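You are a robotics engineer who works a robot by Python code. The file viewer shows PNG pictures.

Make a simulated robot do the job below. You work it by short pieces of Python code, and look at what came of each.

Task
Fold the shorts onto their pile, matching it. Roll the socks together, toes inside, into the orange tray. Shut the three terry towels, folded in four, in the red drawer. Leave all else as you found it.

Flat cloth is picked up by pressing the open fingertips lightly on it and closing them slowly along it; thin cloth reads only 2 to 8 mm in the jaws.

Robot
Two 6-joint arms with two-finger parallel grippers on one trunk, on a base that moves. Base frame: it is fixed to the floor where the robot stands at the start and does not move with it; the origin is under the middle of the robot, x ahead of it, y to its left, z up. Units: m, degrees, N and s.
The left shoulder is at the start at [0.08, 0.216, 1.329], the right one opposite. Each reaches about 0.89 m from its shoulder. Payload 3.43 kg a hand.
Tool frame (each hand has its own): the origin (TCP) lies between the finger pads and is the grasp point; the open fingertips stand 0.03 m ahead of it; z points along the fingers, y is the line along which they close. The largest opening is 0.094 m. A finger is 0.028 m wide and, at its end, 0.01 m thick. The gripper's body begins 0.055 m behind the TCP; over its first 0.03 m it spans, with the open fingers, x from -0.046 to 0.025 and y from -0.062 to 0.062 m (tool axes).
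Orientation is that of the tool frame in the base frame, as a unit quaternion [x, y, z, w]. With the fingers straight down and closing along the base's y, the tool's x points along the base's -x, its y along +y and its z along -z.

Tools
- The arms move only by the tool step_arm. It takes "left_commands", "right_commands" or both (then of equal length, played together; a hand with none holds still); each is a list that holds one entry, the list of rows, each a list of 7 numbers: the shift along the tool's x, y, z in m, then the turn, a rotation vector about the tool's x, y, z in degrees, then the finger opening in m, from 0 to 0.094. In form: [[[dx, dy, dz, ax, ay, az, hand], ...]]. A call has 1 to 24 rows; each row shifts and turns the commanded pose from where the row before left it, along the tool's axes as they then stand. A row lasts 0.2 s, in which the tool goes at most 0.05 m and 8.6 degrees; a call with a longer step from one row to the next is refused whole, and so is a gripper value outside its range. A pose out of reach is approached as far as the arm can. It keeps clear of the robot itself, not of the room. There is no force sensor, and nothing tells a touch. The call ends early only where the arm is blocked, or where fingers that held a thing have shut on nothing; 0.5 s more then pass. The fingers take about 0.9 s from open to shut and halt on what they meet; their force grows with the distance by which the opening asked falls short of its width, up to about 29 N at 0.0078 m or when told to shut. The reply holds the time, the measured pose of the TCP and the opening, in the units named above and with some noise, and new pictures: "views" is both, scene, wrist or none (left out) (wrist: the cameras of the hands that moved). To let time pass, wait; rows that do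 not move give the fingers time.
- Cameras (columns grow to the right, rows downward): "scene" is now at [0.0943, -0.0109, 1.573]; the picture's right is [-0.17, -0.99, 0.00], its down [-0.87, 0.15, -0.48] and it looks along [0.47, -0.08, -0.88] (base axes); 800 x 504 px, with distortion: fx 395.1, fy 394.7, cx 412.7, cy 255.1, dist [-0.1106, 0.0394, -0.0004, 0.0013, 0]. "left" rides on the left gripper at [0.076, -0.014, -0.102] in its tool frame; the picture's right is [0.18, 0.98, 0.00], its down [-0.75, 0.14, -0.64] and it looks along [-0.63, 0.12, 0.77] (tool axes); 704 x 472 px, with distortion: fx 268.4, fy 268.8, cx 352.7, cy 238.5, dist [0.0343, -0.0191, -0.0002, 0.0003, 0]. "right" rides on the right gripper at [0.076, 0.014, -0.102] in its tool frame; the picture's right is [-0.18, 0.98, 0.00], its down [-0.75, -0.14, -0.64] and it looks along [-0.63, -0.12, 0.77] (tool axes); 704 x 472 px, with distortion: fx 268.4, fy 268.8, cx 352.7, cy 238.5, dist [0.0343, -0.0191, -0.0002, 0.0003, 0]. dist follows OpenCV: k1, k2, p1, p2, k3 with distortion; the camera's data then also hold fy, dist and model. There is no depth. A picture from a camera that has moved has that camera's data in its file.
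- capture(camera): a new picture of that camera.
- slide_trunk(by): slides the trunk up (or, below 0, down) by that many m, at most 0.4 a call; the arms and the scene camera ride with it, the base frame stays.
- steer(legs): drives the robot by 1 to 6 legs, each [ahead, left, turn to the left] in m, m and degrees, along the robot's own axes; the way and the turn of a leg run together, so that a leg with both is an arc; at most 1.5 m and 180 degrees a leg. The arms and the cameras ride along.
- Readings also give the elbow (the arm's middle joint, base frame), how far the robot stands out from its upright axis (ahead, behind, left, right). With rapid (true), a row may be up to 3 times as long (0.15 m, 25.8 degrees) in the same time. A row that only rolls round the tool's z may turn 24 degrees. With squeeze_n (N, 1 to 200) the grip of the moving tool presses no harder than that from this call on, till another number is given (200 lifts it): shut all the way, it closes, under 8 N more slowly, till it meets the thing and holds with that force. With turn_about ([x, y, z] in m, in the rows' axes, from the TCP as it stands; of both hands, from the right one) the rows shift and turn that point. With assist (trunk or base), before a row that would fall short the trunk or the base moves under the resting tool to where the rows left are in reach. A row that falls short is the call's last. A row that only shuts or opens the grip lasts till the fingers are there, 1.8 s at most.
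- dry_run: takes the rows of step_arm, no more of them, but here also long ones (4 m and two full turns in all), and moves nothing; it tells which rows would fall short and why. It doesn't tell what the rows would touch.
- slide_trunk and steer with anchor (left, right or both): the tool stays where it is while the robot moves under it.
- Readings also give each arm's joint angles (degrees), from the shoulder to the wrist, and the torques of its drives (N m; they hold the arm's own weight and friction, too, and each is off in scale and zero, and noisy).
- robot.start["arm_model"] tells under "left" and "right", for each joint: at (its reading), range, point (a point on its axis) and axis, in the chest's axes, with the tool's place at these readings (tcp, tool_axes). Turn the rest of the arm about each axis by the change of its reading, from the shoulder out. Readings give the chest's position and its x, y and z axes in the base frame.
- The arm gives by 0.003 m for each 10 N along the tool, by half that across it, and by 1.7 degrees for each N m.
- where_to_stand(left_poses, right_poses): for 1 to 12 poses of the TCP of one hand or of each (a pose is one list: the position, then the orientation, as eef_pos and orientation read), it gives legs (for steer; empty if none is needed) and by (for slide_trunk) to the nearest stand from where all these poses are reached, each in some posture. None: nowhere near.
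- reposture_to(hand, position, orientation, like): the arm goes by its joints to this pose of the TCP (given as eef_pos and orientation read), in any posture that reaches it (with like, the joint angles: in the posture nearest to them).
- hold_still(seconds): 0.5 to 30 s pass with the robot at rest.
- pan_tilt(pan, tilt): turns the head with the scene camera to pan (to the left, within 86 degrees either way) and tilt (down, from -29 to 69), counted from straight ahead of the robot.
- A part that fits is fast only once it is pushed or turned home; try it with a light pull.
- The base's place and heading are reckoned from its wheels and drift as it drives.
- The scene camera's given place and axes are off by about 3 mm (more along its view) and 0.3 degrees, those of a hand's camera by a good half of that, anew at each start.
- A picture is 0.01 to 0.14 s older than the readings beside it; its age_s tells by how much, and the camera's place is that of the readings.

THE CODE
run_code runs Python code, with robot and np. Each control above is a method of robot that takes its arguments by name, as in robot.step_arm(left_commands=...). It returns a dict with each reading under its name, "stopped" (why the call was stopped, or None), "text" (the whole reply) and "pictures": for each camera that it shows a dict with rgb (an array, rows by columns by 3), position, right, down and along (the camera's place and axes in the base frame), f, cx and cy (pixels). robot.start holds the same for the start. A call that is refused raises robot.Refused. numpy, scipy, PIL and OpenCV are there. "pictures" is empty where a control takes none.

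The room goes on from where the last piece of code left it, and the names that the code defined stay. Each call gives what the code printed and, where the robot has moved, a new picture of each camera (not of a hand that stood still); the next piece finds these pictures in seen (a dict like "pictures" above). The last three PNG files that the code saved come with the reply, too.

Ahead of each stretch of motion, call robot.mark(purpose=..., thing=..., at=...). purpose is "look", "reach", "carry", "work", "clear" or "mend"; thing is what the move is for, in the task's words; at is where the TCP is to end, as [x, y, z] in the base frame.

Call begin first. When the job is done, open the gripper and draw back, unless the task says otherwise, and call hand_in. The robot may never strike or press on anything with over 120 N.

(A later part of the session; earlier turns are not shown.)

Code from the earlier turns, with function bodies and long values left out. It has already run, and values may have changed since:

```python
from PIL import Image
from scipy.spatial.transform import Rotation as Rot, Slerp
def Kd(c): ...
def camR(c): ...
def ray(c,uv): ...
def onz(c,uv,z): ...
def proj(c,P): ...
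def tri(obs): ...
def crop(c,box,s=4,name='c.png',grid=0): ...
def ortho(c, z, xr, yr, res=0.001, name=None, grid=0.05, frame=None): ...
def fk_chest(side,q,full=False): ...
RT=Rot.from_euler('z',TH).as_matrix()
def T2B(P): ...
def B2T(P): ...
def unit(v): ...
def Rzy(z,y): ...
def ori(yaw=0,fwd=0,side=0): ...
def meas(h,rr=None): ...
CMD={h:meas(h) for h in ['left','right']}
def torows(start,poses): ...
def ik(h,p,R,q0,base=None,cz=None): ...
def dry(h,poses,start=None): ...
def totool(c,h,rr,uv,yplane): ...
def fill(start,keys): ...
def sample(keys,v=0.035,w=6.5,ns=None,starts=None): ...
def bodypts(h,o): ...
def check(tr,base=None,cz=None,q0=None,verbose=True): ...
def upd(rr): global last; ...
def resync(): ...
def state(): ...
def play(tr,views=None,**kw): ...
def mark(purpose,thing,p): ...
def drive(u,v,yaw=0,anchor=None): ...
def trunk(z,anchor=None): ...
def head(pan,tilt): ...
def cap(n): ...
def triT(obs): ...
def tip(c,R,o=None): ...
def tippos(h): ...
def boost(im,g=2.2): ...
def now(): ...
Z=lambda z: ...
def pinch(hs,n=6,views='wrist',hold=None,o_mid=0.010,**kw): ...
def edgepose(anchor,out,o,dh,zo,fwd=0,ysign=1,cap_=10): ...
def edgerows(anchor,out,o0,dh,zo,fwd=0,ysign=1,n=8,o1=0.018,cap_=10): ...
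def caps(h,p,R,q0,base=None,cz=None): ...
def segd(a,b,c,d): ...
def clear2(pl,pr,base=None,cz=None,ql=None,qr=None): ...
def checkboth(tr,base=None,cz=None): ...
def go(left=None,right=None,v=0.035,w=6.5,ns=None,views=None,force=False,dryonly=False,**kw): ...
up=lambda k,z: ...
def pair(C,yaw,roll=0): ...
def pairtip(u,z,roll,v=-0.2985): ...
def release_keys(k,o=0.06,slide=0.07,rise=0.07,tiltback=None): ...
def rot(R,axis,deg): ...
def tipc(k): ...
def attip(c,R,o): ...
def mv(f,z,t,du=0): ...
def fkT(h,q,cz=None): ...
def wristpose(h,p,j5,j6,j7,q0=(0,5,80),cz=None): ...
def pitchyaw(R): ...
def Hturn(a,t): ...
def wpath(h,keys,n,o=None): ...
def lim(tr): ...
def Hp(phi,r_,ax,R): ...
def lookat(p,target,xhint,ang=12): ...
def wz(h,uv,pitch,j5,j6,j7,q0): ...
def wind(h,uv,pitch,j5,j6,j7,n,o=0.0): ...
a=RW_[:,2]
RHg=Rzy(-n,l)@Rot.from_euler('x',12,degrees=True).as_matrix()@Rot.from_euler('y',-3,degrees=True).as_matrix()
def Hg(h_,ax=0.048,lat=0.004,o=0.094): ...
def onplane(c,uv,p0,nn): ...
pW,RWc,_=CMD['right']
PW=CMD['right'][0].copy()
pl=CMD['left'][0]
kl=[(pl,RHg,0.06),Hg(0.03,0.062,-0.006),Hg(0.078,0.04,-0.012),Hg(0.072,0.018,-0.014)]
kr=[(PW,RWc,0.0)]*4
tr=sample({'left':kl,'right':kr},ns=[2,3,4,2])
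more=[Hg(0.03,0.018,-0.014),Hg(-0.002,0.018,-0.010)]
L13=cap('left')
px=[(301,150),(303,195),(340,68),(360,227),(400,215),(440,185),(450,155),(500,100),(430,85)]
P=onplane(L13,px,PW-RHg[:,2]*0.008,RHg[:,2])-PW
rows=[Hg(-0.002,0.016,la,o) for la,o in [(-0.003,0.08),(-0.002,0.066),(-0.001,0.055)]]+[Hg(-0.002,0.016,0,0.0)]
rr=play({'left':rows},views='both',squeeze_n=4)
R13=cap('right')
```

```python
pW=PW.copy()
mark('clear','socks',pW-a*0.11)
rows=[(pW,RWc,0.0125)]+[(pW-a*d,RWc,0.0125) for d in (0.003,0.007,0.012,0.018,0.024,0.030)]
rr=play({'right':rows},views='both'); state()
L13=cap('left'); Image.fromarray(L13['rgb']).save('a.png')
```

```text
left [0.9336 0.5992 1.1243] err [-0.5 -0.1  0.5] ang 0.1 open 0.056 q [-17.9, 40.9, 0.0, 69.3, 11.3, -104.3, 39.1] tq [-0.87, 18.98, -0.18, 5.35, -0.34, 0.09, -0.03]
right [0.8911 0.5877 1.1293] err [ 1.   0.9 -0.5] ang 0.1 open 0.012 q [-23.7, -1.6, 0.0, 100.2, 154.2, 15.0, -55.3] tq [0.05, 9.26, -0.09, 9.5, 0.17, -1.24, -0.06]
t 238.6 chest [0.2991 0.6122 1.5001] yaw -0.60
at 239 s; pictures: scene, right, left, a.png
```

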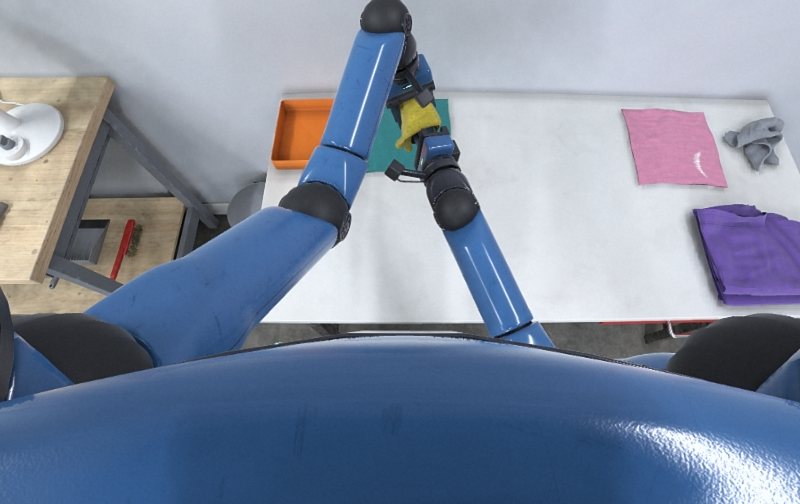

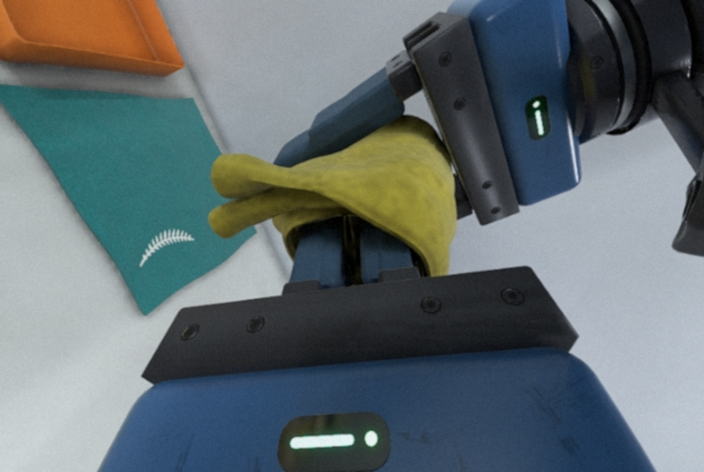

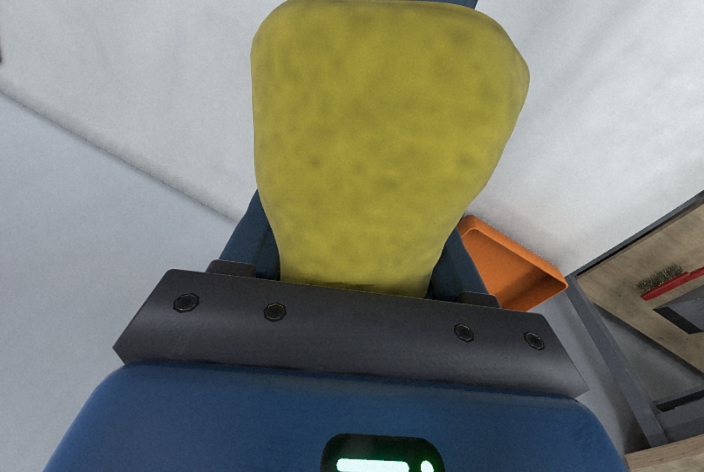

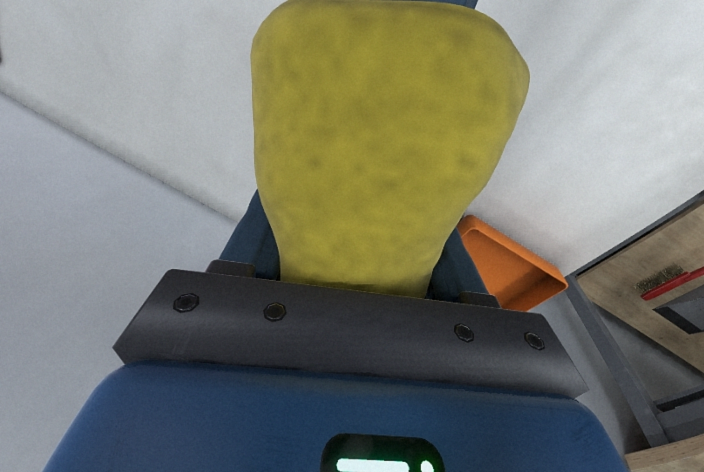

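```python
mark('mend','socks',pW)
hl=CMD['left']
tr={'left':[(hl[0],RHg,0.07)]*5,'right':[(pW-a*d,RWc,0.0125) for d in (0.029,0.022,0.013,0.004,-0.003)]}
play(tr)
pW=CMD['right'][0].copy()
rr=play({'left':[(hl[0],RHg,0.0)],'right':[(pW,RWc,0.021)]}); state()
mark('clear','socks',pW-a*0.11)
rr=play({'right':[(pW-a*d,RWc,0.021) for d in (0.003,0.007,0.012,0.018)]},views='both'); state()
L13=cap('left'); Image.fromarray(L13['rgb']).save('a.png')
```

```text
left [0.9337 0.5989 1.1251] err [-0.4 -0.4  1.3] ang 0.2 open 0.0645 q [-18.0, 41.1, 0.0, 69.0, 11.1, -104.6, 39.3] tq [-1.18, 16.98, -0.01, 4.34, -0.21, -0.47, -0.09]
right [0.9221 0.5963 1.1265] err [ 0.5  0.2 -0.4] ang 0.1 open 0.0198 q [-23.1, 3.5, 0.0, 93.9, 154.1, 13.7, -55.2] tq [0.89, 11.48, 0.11, 10.27, 0.11, -1.42, -0.01]
t 242.9 chest [0.299  0.612  1.5001] yaw -0.60
left [0.9316 0.5985 1.1242] err [-2.5 -0.8  0.4] ang 0.3 open 0.0635 q [-18.0, 40.9, 0.0, 69.2, 11.1, -104.7, 39.4] tq [0.38, 18.59, -0.34, 5.72, -0.56, 0.66, -0.07]
right [0.9063 0.5918 1.1286] err [1.9 0.8 0.1] ang 0.1 open 0.0203 q [-23.4, 0.9, 0.0, 97.2, 154.2, 14.5, -55.3] tq [0.35, 7.7, 0.25, 10.27, 0.28, -1.36, -0.04]
t 244.3 chest [0.2987 0.612  1.5001] yaw -0.60
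at 245 s; pictures: scene, right, left, a.png
```

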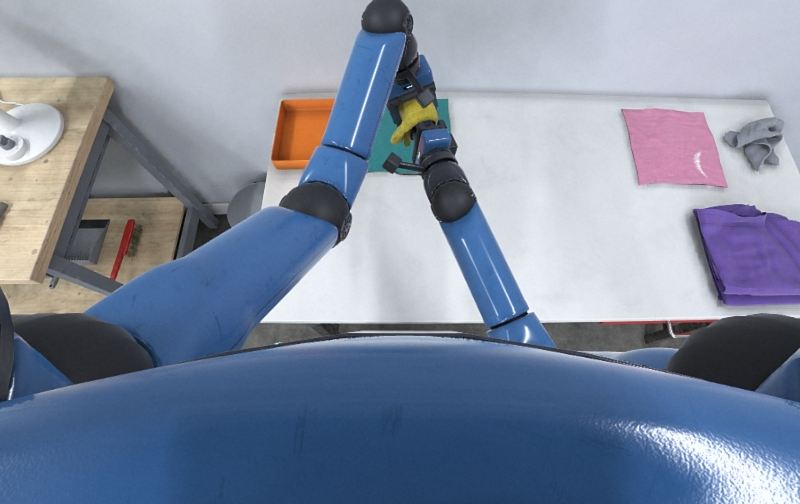

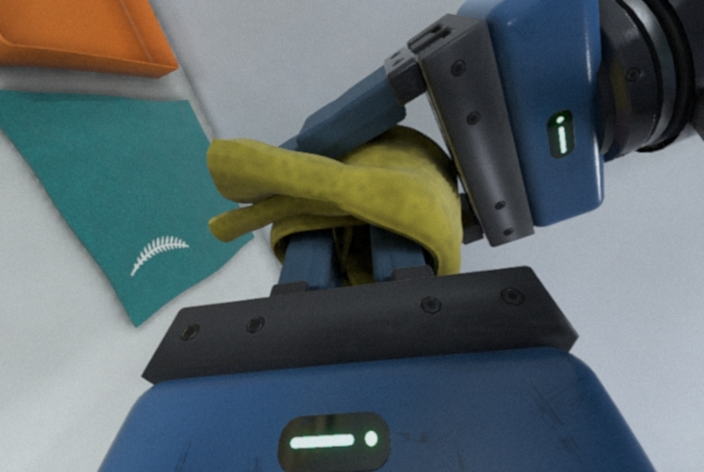

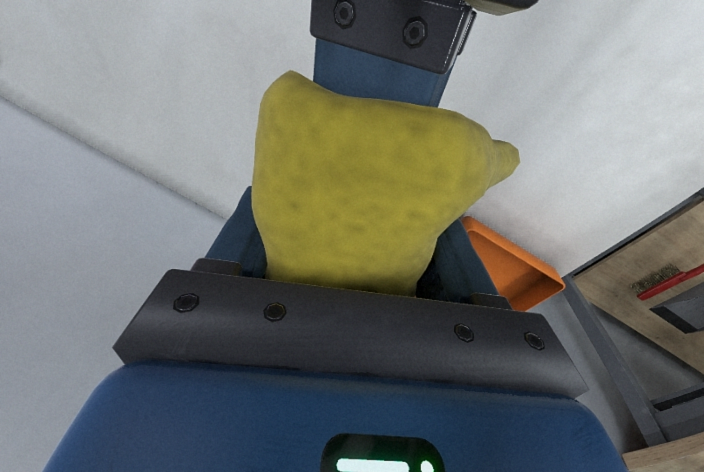

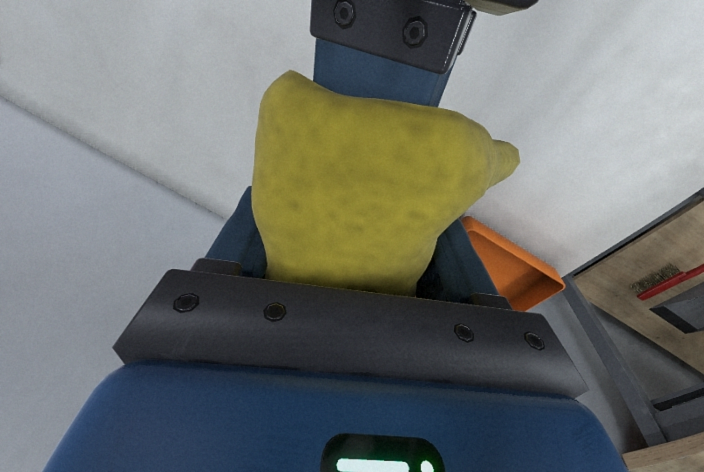

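```python
rr=play({'right':[(pW-a*0.017,RWc,0.0145)]+[(pW-a*d,RWc,0.0145) for d in (0.019,0.023,0.028,0.033,0.038)]},views='both'); state()
L13=cap('left'); Image.fromarray(L13['rgb']).save('a.png')
```

```text
left [0.9335 0.5991 1.1246] err [-0.6 -0.2  0.8] ang 0.1 open 0.053 q [-17.9, 40.9, 0.0, 69.3, 11.3, -104.3, 39.1] tq [0.14, 18.51, -0.48, 4.83, -0.63, 0.07, -0.1]
right [0.8863 0.5861 1.1301] err [ 1.   0.7 -0.1] ang 0.3 open 0.0135 q [-23.6, -2.4, 0.0, 101.1, 155.5, 15.0, -56.5] tq [0.82, 7.43, 0.37, 9.74, 0.0, -1.0, 0.0]
t 248.2 chest [0.2988 0.6121 1.5001] yaw -0.60
at 249 s; pictures: scene, right, left, a.png
```

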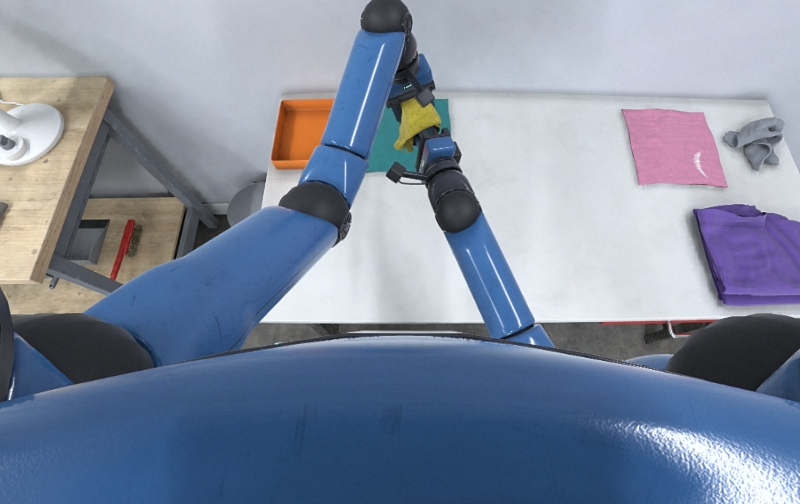

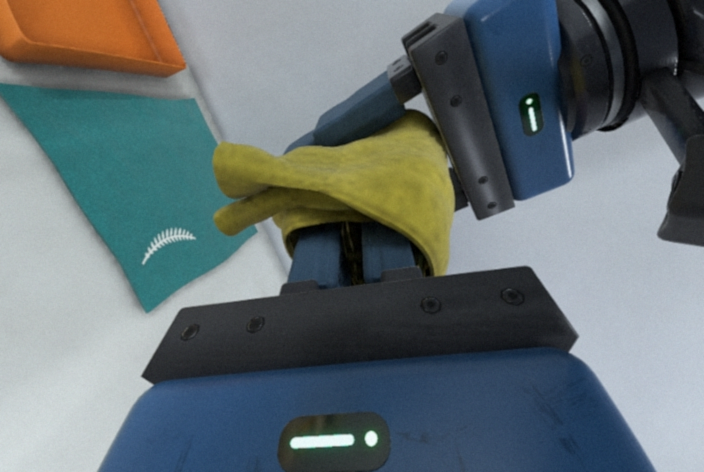

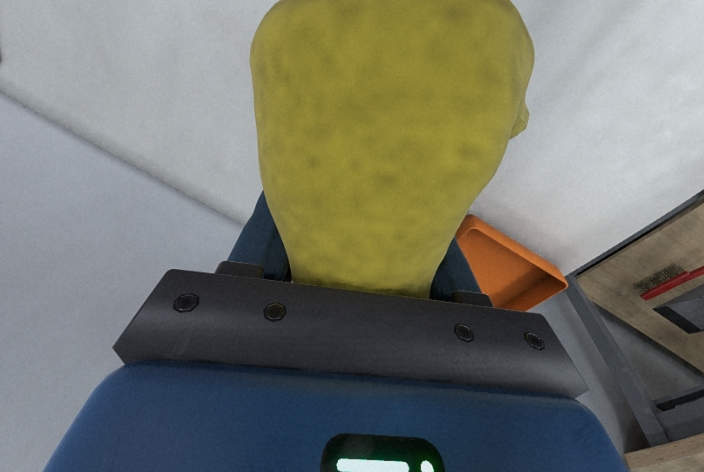

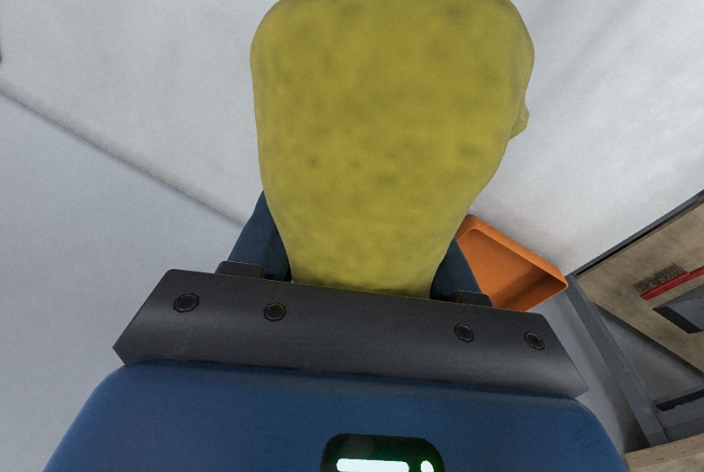

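```python
mark('work','socks',pW-a*0.034)
def Wk(d,ang,o): return (pW-a*d,RWc@Rot.from_euler('z',ang,degrees=True).as_matrix(),o)
rows=[Wk(0.038-0.012*min(i/4,1),-8*i,0.016) for i in range(1,10)]
rr=play({'right':rows},views='both'); state()
L13=cap('left'); Image.fromarray(L13['rgb']).save('a.png'); crop(rr['pictures']['scene'],(340,20,500,200),5,'b.png');
```

```text
left [0.9351 0.6008 1.1255] err [1.  1.5 1.7] ang 0.4 open 0.059 q [-17.7, 40.9, 0.0, 69.4, 11.3, -104.2, 39.2] tq [-4.57, 16.93, -0.27, 4.65, 0.79, -0.82, -0.01]
right [0.8956 0.5873 1.1282] err [-1.1 -1.5 -1. ] ang 0.6 open 0.0152 q [-23.5, -0.9, 0.0, 99.4, 154.3, 15.3, -127.0] tq [-1.26, 12.14, 0.05, 9.87, 0.12, -1.74, -0.38]
t 251.1 chest [0.2989 0.6123 1.5001] yaw -0.60
at 251 s; pictures: scene, right, left, a.png, b.png
```

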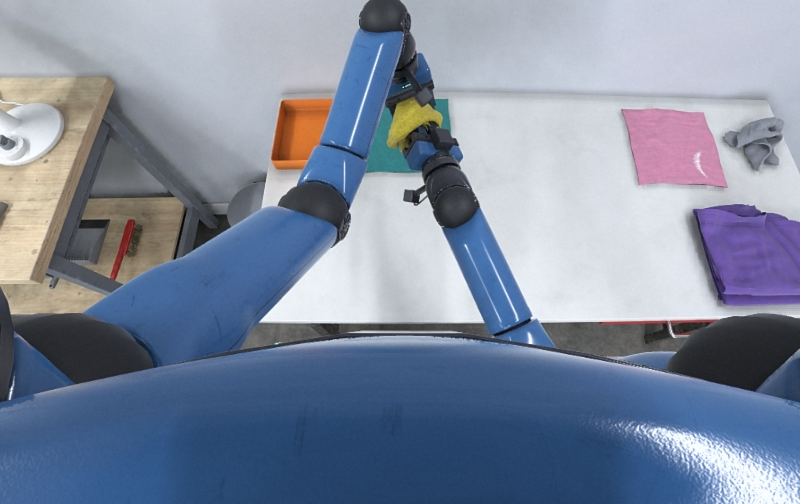

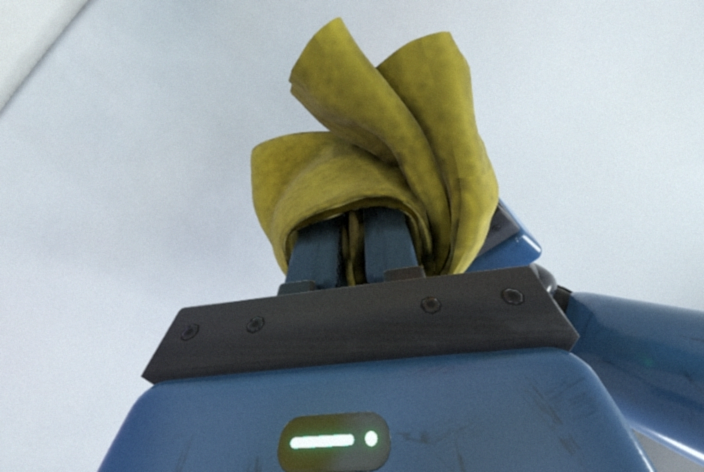

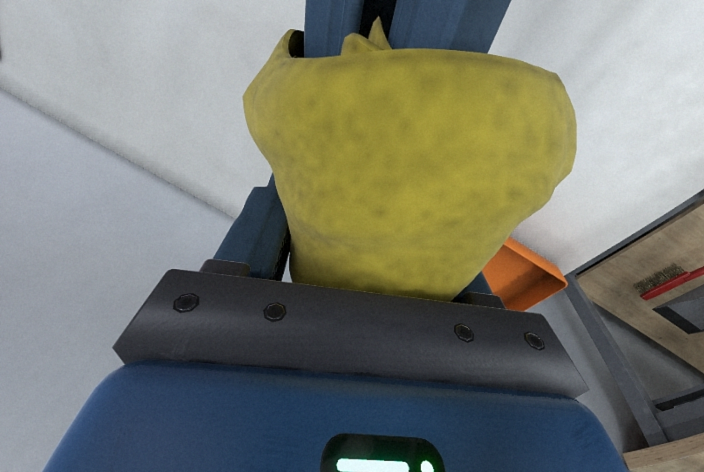

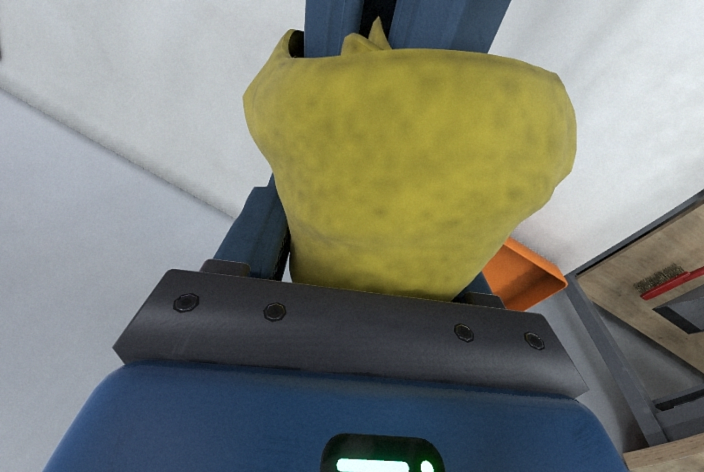

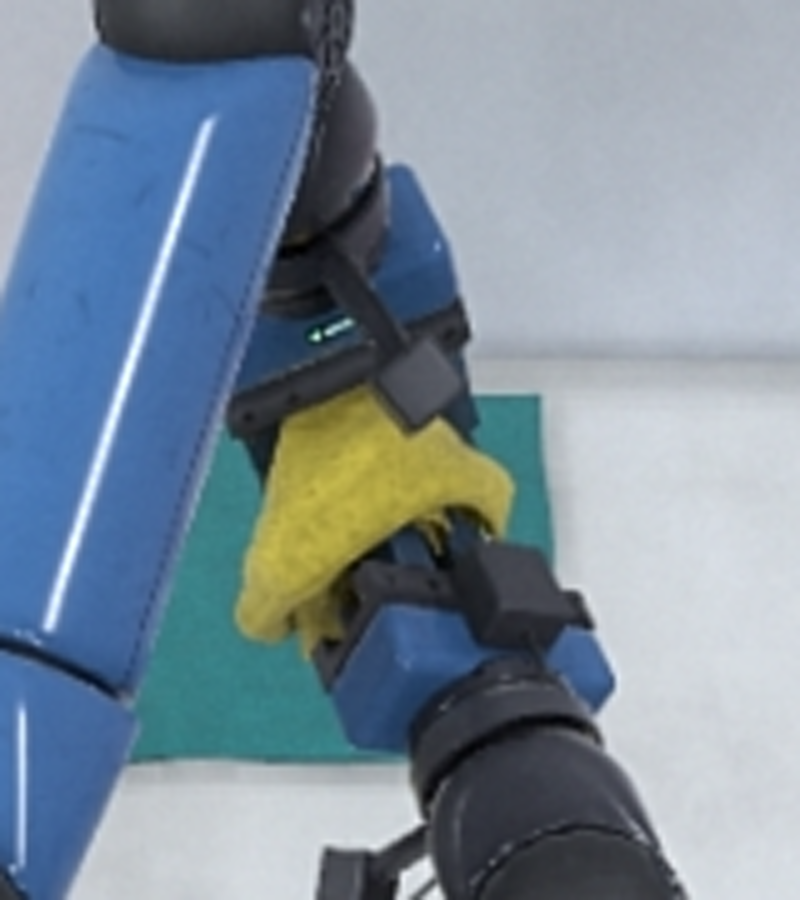

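```python
mark('clear','socks',pW-a*0.11)
rows=[Wk(0.029,-64,0.015),Wk(0.032,-72,0.015),Wk(0.035,-64,0.015),Wk(0.038,-72,0.015)]
play({'right':rows}); state()
rr=play({'left':[(hl[0],RHg,0.0)]*2},squeeze_n=14); state()
rows=[Wk(0.041+0.003*i,-64-8*(i%2),0.015) for i in range(5)]
rr=play({'right':rows},views='both'); state()
L13=cap('left'); Image.fromarray(L13['rgb']).save('a.png'); crop(rr['pictures']['scene'],(340,20,500,200),5,'b.png');
```

```text
left [0.9338 0.5998 1.1245] err [-0.3  0.5  0.7] ang 0.1 open 0.0545 q [-17.8, 41.0, 0.0, 69.1, 11.3, -104.4, 39.1] tq [-1.69, 19.33, -0.22, 6.01, 0.27, 0.13, -0.08]
right [0.8867 0.585  1.1302] err [ 1.4 -0.4 -0. ] ang 0.3 open 0.0152 q [-23.5, -2.4, 0.0, 101.1, 154.9, 15.1, -127.8] tq [-0.79, 8.17, -0.2, 9.15, 0.2, -1.16, -0.05]
t 253.3 chest [0.299  0.6121 1.5001] yaw -0.60
left [0.9344 0.6005 1.1248] err [0.3 1.2 1. ] ang 0.2 open 0.0345 q [-17.7, 41.0, 0.0, 69.1, 11.2, -104.4, 38.8] tq [-3.74, 18.57, -0.18, 5.05, 0.88, -0.23, 0.01]
right [0.8854 0.5842 1.1303] err [ 0.1 -1.2  0.1] ang 0.3 open 0.015 q [-23.5, -2.6, 0.0, 101.4, 154.9, 15.2, -127.7] tq [-1.65, 8.82, -0.12, 8.81, 0.4, -1.31, -0.19]
t 254.6 chest [0.2989 0.6121 1.5001] yaw -0.60
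left [0.9335 0.5988 1.125 ] err [-0.6 -0.5  1.2] ang 0.2 open 0.0185 q [-17.9, 40.9, 0.0, 69.3, 11.2, -104.4, 39.2] tq [-0.76, 18.92, -0.34, 5.97, -0.13, 0.01, -0.09]
right [0.8721 0.5817 1.1314] err [ 1.2  0.5 -0.1] ang 0.3 open 0.0145 q [-23.9, -4.7, 0.0, 103.8, 155.5, 15.7, -120.5] tq [0.05, 7.54, 0.19, 9.18, 0.11, -1.05, -0.04]
t 256.9 chest [0.2989 0.6121 1.5001] yaw -0.60
at 257 s; pictures: scene, right, left, a.png, b.png
```

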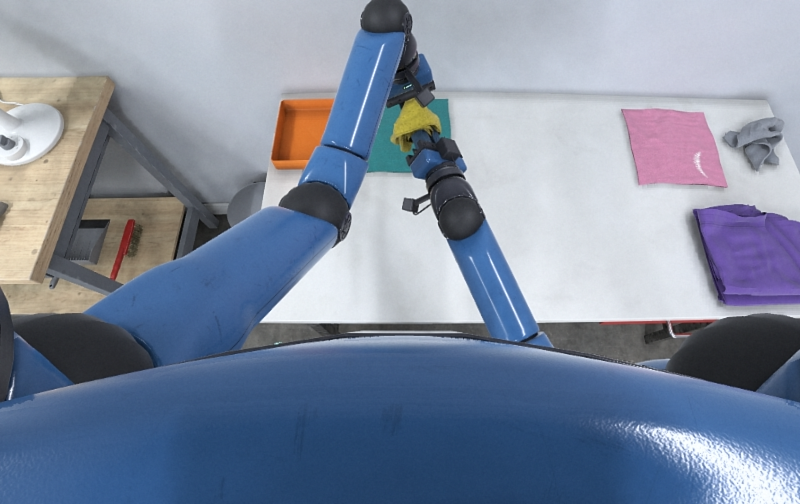

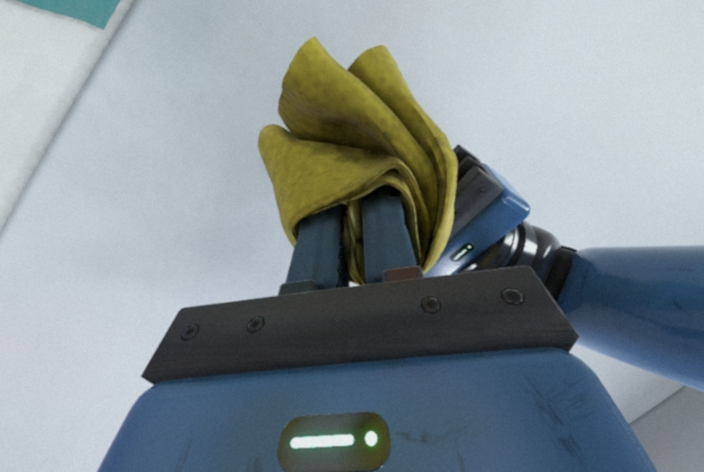

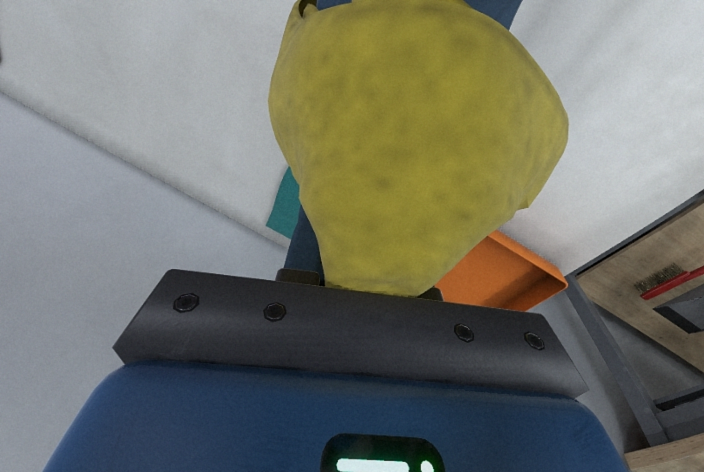

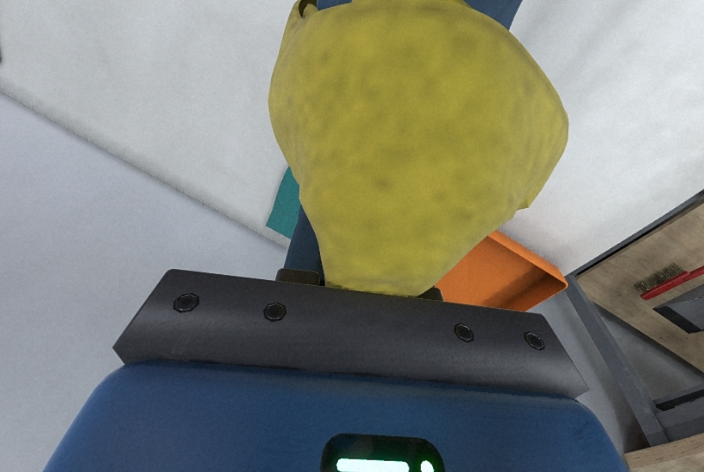

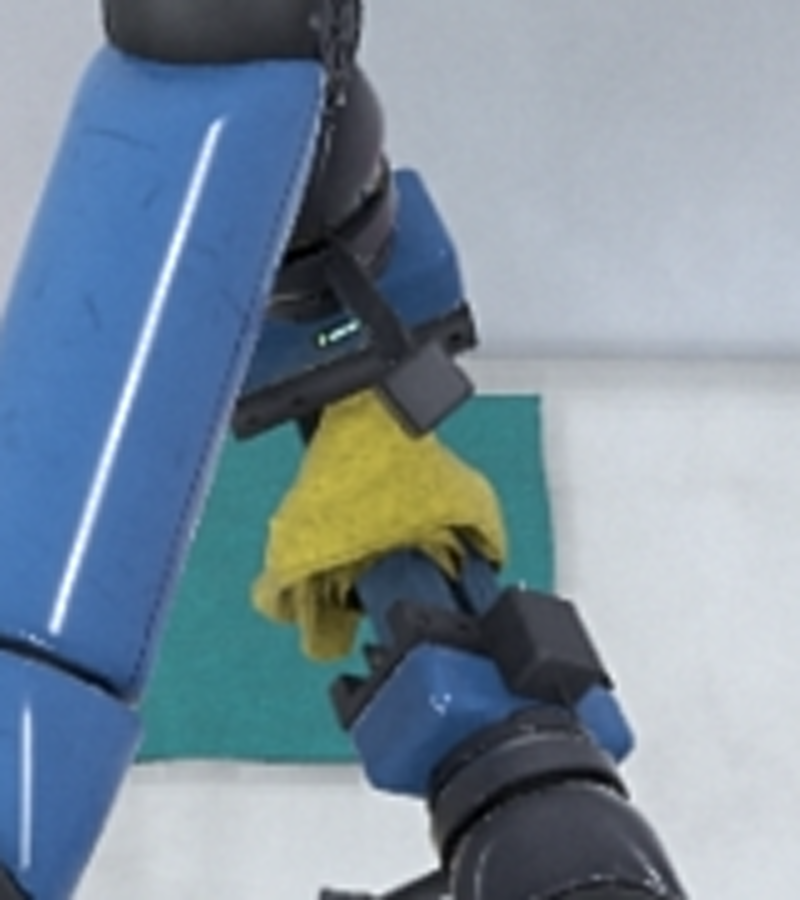

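```python
rows=[Wk(d,-62,0.015) for d in (0.057,0.062,0.068,0.075,0.083,0.093,0.105,0.12,0.135)]
rr=play({'right':rows},views='both'); state()
L13=cap('left'); crop(rr['pictures']['right'],(230,40,480,290),4,'a.png'); crop(rr['pictures']['scene'],(340,20,500,200),5,'b.png');
```

```text
left [0.9336 0.5989 1.1246] err [-0.5 -0.4  0.8] ang 0.2 open 0.0185 q [-17.9, 40.9, 0.0, 69.3, 11.2, -104.3, 39.1] tq [-1.15, 18.42, -0.29, 5.36, -0.07, 0.15, -0.03]
right [0.7935 0.5581 1.1389] err [ 0.9 -0.1  0.2] ang 0.2 open 0.0145 q [-26.1, -17.6, 0.0, 116.7, 148.0, 16.8, -111.3] tq [0.2, 3.56, -0.19, 8.81, 0.08, -1.15, -0.04]
t 259.6 chest [0.2989 0.6121 1.5001] yaw -0.60
at 260 s; pictures: scene, right, a.png, b.png
```

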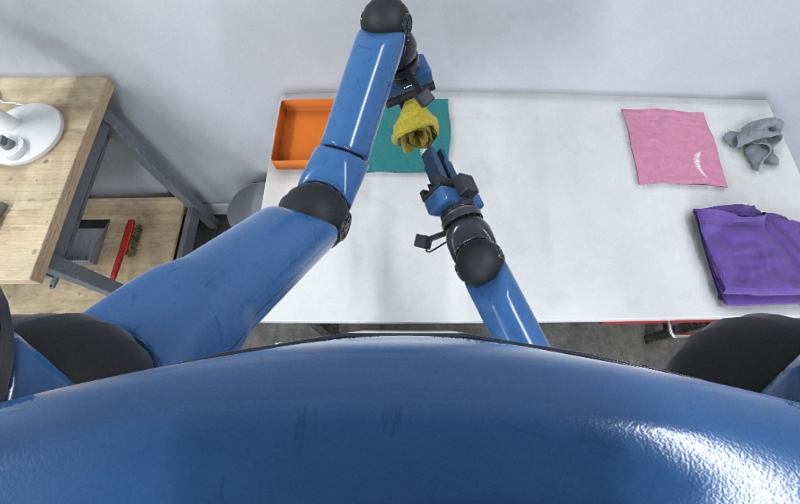

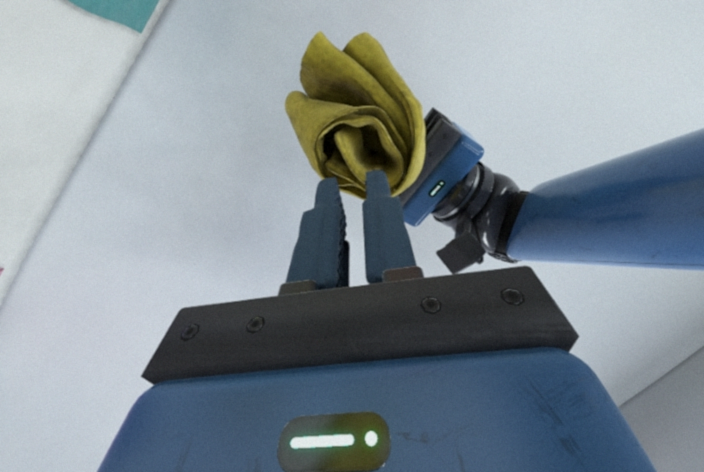

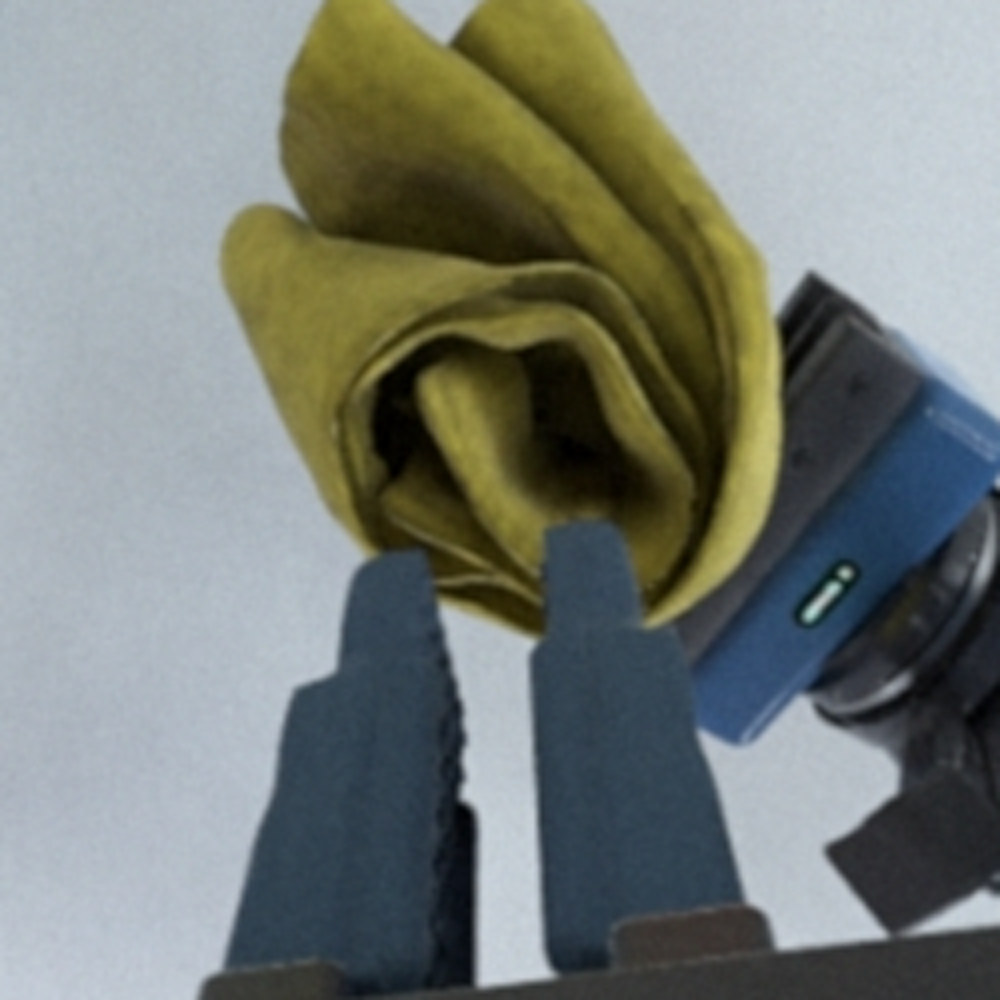

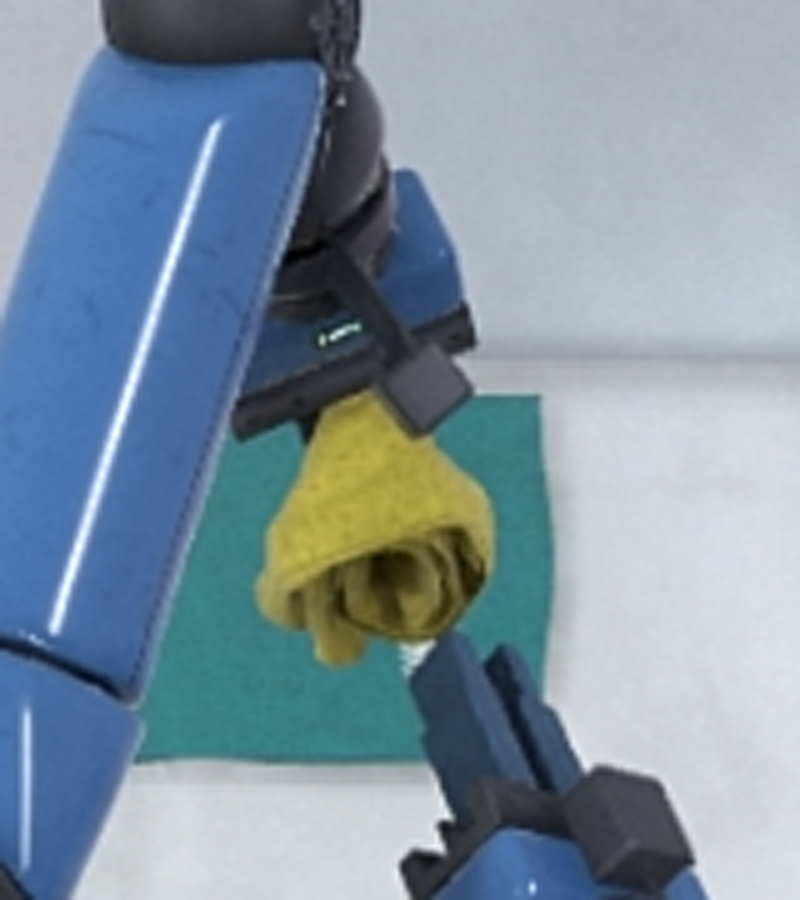

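```python
def repost(h,p,R,like):
    s=ik(h,p,R,like); print(s)
    rr=upd(robot.reposture_to(hand=h,position=[float(x) for x in T2B(p)],orientation=[float(x) for x in Rot.from_matrix(RT@R).as_quat()],like=[float(x) for x in s[0]])); resync(); return rr
mark('clear','socks',(0.78,0.42,1.09))
repost('right',np.array([0.78,0.42,1.09]),ori(90,0,-30),[0,0,0,115,0,-85,-90])
mark('carry','socks',(1.15,0.92,0.86))
drive(0.38,0.60,0)
RT_=ori(80,0,-46)
rr=go(left=[((1.09,0.76,1.115),ori(48,2,-28),0.0),((1.145,0.92,1.09),RT_,0.0)],v=0.035,views='both'); state()
S14=rr['pictures']['scene']
ortho(S14,0.85,(0.9,1.32),(0.45,1.15),0.0006,'a.png',frame=T2B);
```

```text
(array([ -5.4463,  -4.0336,   0.    , 124.9569,  -2.33  , -90.9876, -86.0063]), np.float64(22.043106369685262), array([0.387 , 0.3963, 1.1362]), np.float64(0.38199745539583735))
left n 11 margin 13 (0, array([ -14.,   40.,    0.,   71.,   12., -102.,   41.])) jump 6 D 0.621 tipz 1.062 bodyz 1.084 elbz 1.23 umax 1.176 qend [ 14.  35.   0.  62.  20. -56.  62.]
arm gap (0.172, (5, 3), 0)
left [1.1474 0.92   1.0889] err [ 2.4 -0.  -1.1] ang 0.2 open 0.0158 q [13.7, 35.2, 0.0, 62.6, 20.2, -56.0, 61.4] tq [-0.97, 18.63, -0.17, 6.29, 0.12, 0.77, -0.05]
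right [0.8612 0.4129 1.0905] err [ 2.5 -0.2 -0.9] ang 0.2 open 0.0145 q [-5.5, -3.9, 0.0, 125.0, -2.4, -91.3, -86.1] tq [-0.28, 6.08, 0.09, 7.76, 0.27, 0.7, -0.07]
t 269.3 chest [0.3782 0.5999 1.5001] yaw -0.50
at 270 s; pictures: scene, right, left, a.png
```

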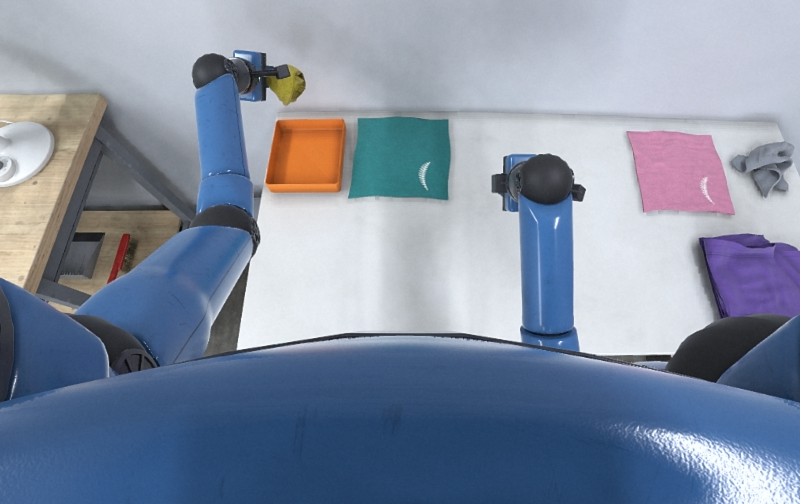

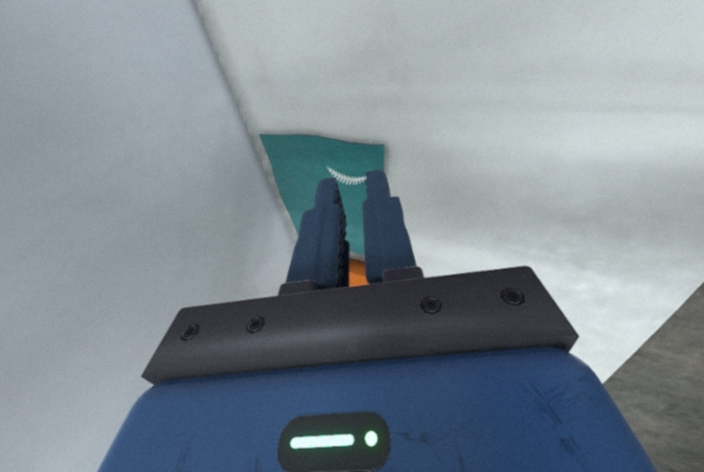

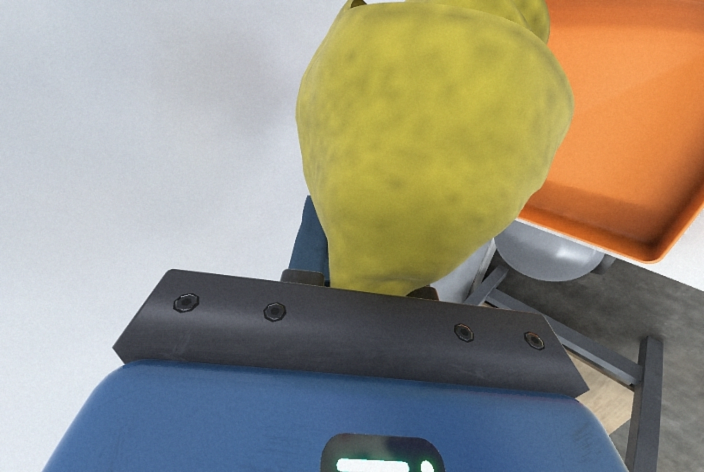

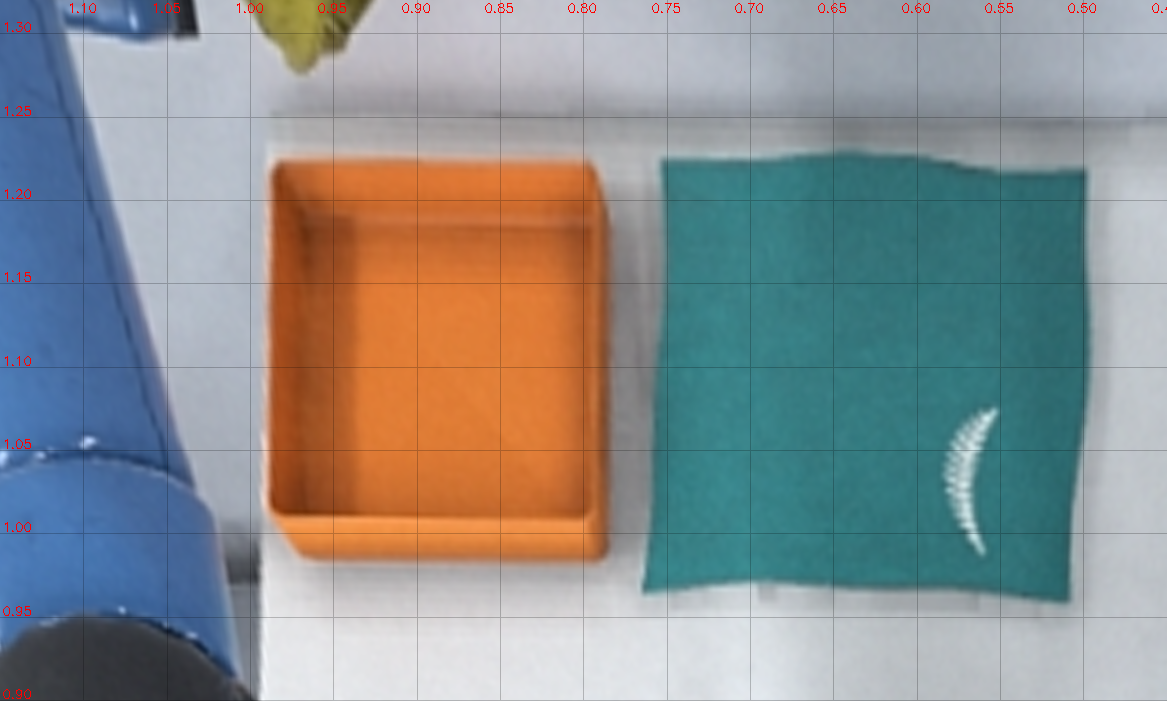

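```python
trunk(1.36)
mark('carry','socks',(1.125,0.92,0.845))
rr=go(left=[((1.152,0.92,0.895),RT_,0.0),((1.14,0.92,0.865),ori(80,0,-48),0.0),((1.122,0.92,0.846),ori(80,0,-50),0.0)],v=0.014,views='both'); state()
crop(rr['pictures']['scene'],(220,60,380,200),6,'a.png');
```

```text
left n 9 margin 44 (6, array([ 14.,  35.,   0.,  46.,  28., -39.,  51.])) jump 3 D 0.654 tipz 0.819 bodyz 0.834 elbz 1.07 umax 1.183 qend [ 15.  31.   0.  49.  32. -37.  47.]
arm gap (0.316, (0, 0), 0)
left [1.122  0.9198 0.8457] err [-0.  -0.2 -0.3] ang 0.3 open 0.0155 q [14.7, 31.1, 0.0, 48.8, 32.0, -36.7, 47.1] tq [-1.41, 17.53, -0.16, 5.88, 0.03, 0.63, -0.01]
right [0.861  0.4131 0.9504] err [-0.3 -0.  -0.4] ang 0.2 open 0.0145 q [-5.5, -3.9, 0.0, 125.0, -2.4, -91.3, -86.0] tq [-0.13, 6.12, 0.42, 8.14, 0.15, 0.68, -0.1]
t 277.4 chest [0.3778 0.6    1.3604] yaw -0.50
at 278 s; pictures: scene, right, left, a.png
```

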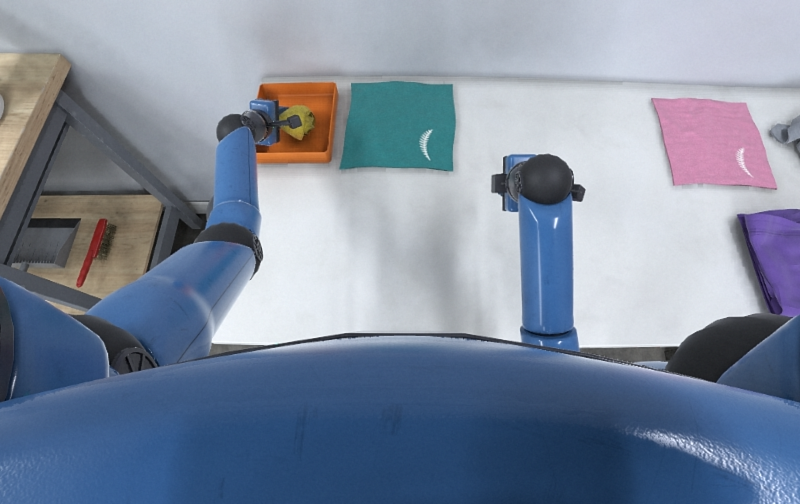

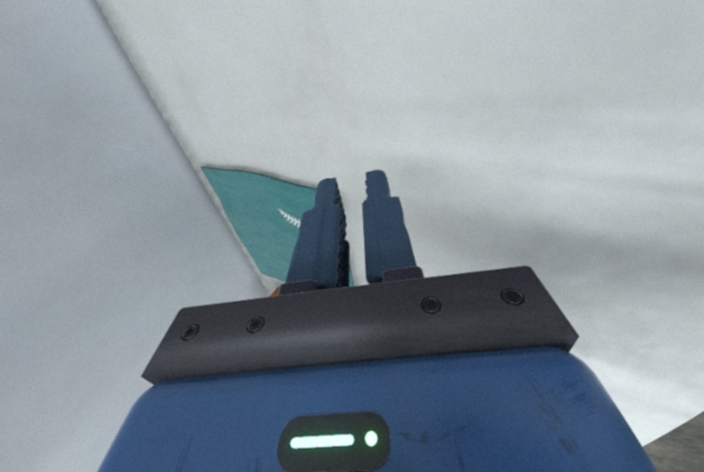

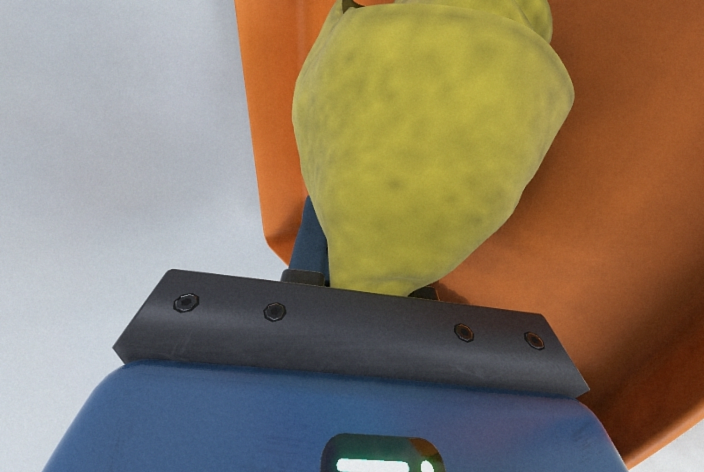

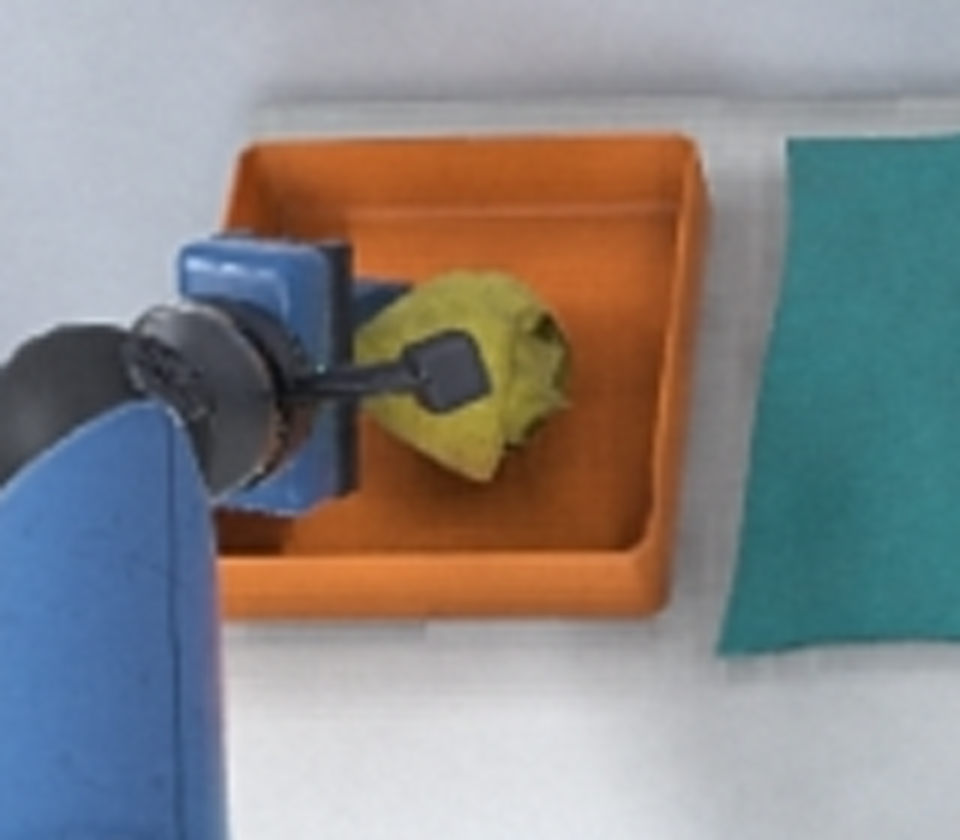

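```python
p,R,_=CMD['left']; y=R[:,1]; xx=-R[:,0]; zz=R[:,2]
k=[(p-y*0.003,R,0.03),(p-y*0.012+xx*0.004,R,0.06),(p-y*0.012+xx*0.010-zz*0.02,R,0.06),(p-y*0.012+xx*0.03-zz*0.055,R,0.06),(p+xx*0.035-zz*0.075+Z(0.06),ori(80,0,-40),0.06)]
mark('clear','socks',k[-1][0])
rr=go(left=k,ns=[2,3,3,3,3],views='both',squeeze_n=200); state()
crop(rr['pictures']['scene'],(240,60,380,180),7,'a.png');
```

```text
left n 14 margin 43 (13, array([ 20.,  27.,   0.,  80.,  20., -72.,  60.])) jump 8 D 0.652 tipz 0.805 bodyz 0.835 elbz 1.05 umax 1.181 qend [ 20.  27.   0.  80.  20. -72.  60.]
arm gap (0.316, (0, 0), 0)
left [1.0708 0.9644 0.9534] err [-0.7 -0.1 -0.8] ang 0.3 open 0.0597 q [19.8, 26.9, 0.0, 79.9, 19.5, -71.6, 60.3] tq [-1.41, 16.13, -0.38, 6.13, 0.16, 0.77, -0.1]
right [0.8611 0.413  0.9501] err [-0.2 -0.2 -0.7] ang 0.2 open 0.0145 q [-5.5, -4.0, 0.0, 124.9, -2.4, -91.2, -86.0] tq [-0.18, 6.06, -0.49, 8.09, 0.19, 0.62, -0.15]
t 281.0 chest [0.378  0.5998 1.3603] yaw -0.50
at 281 s; pictures: scene, left, a.png
```

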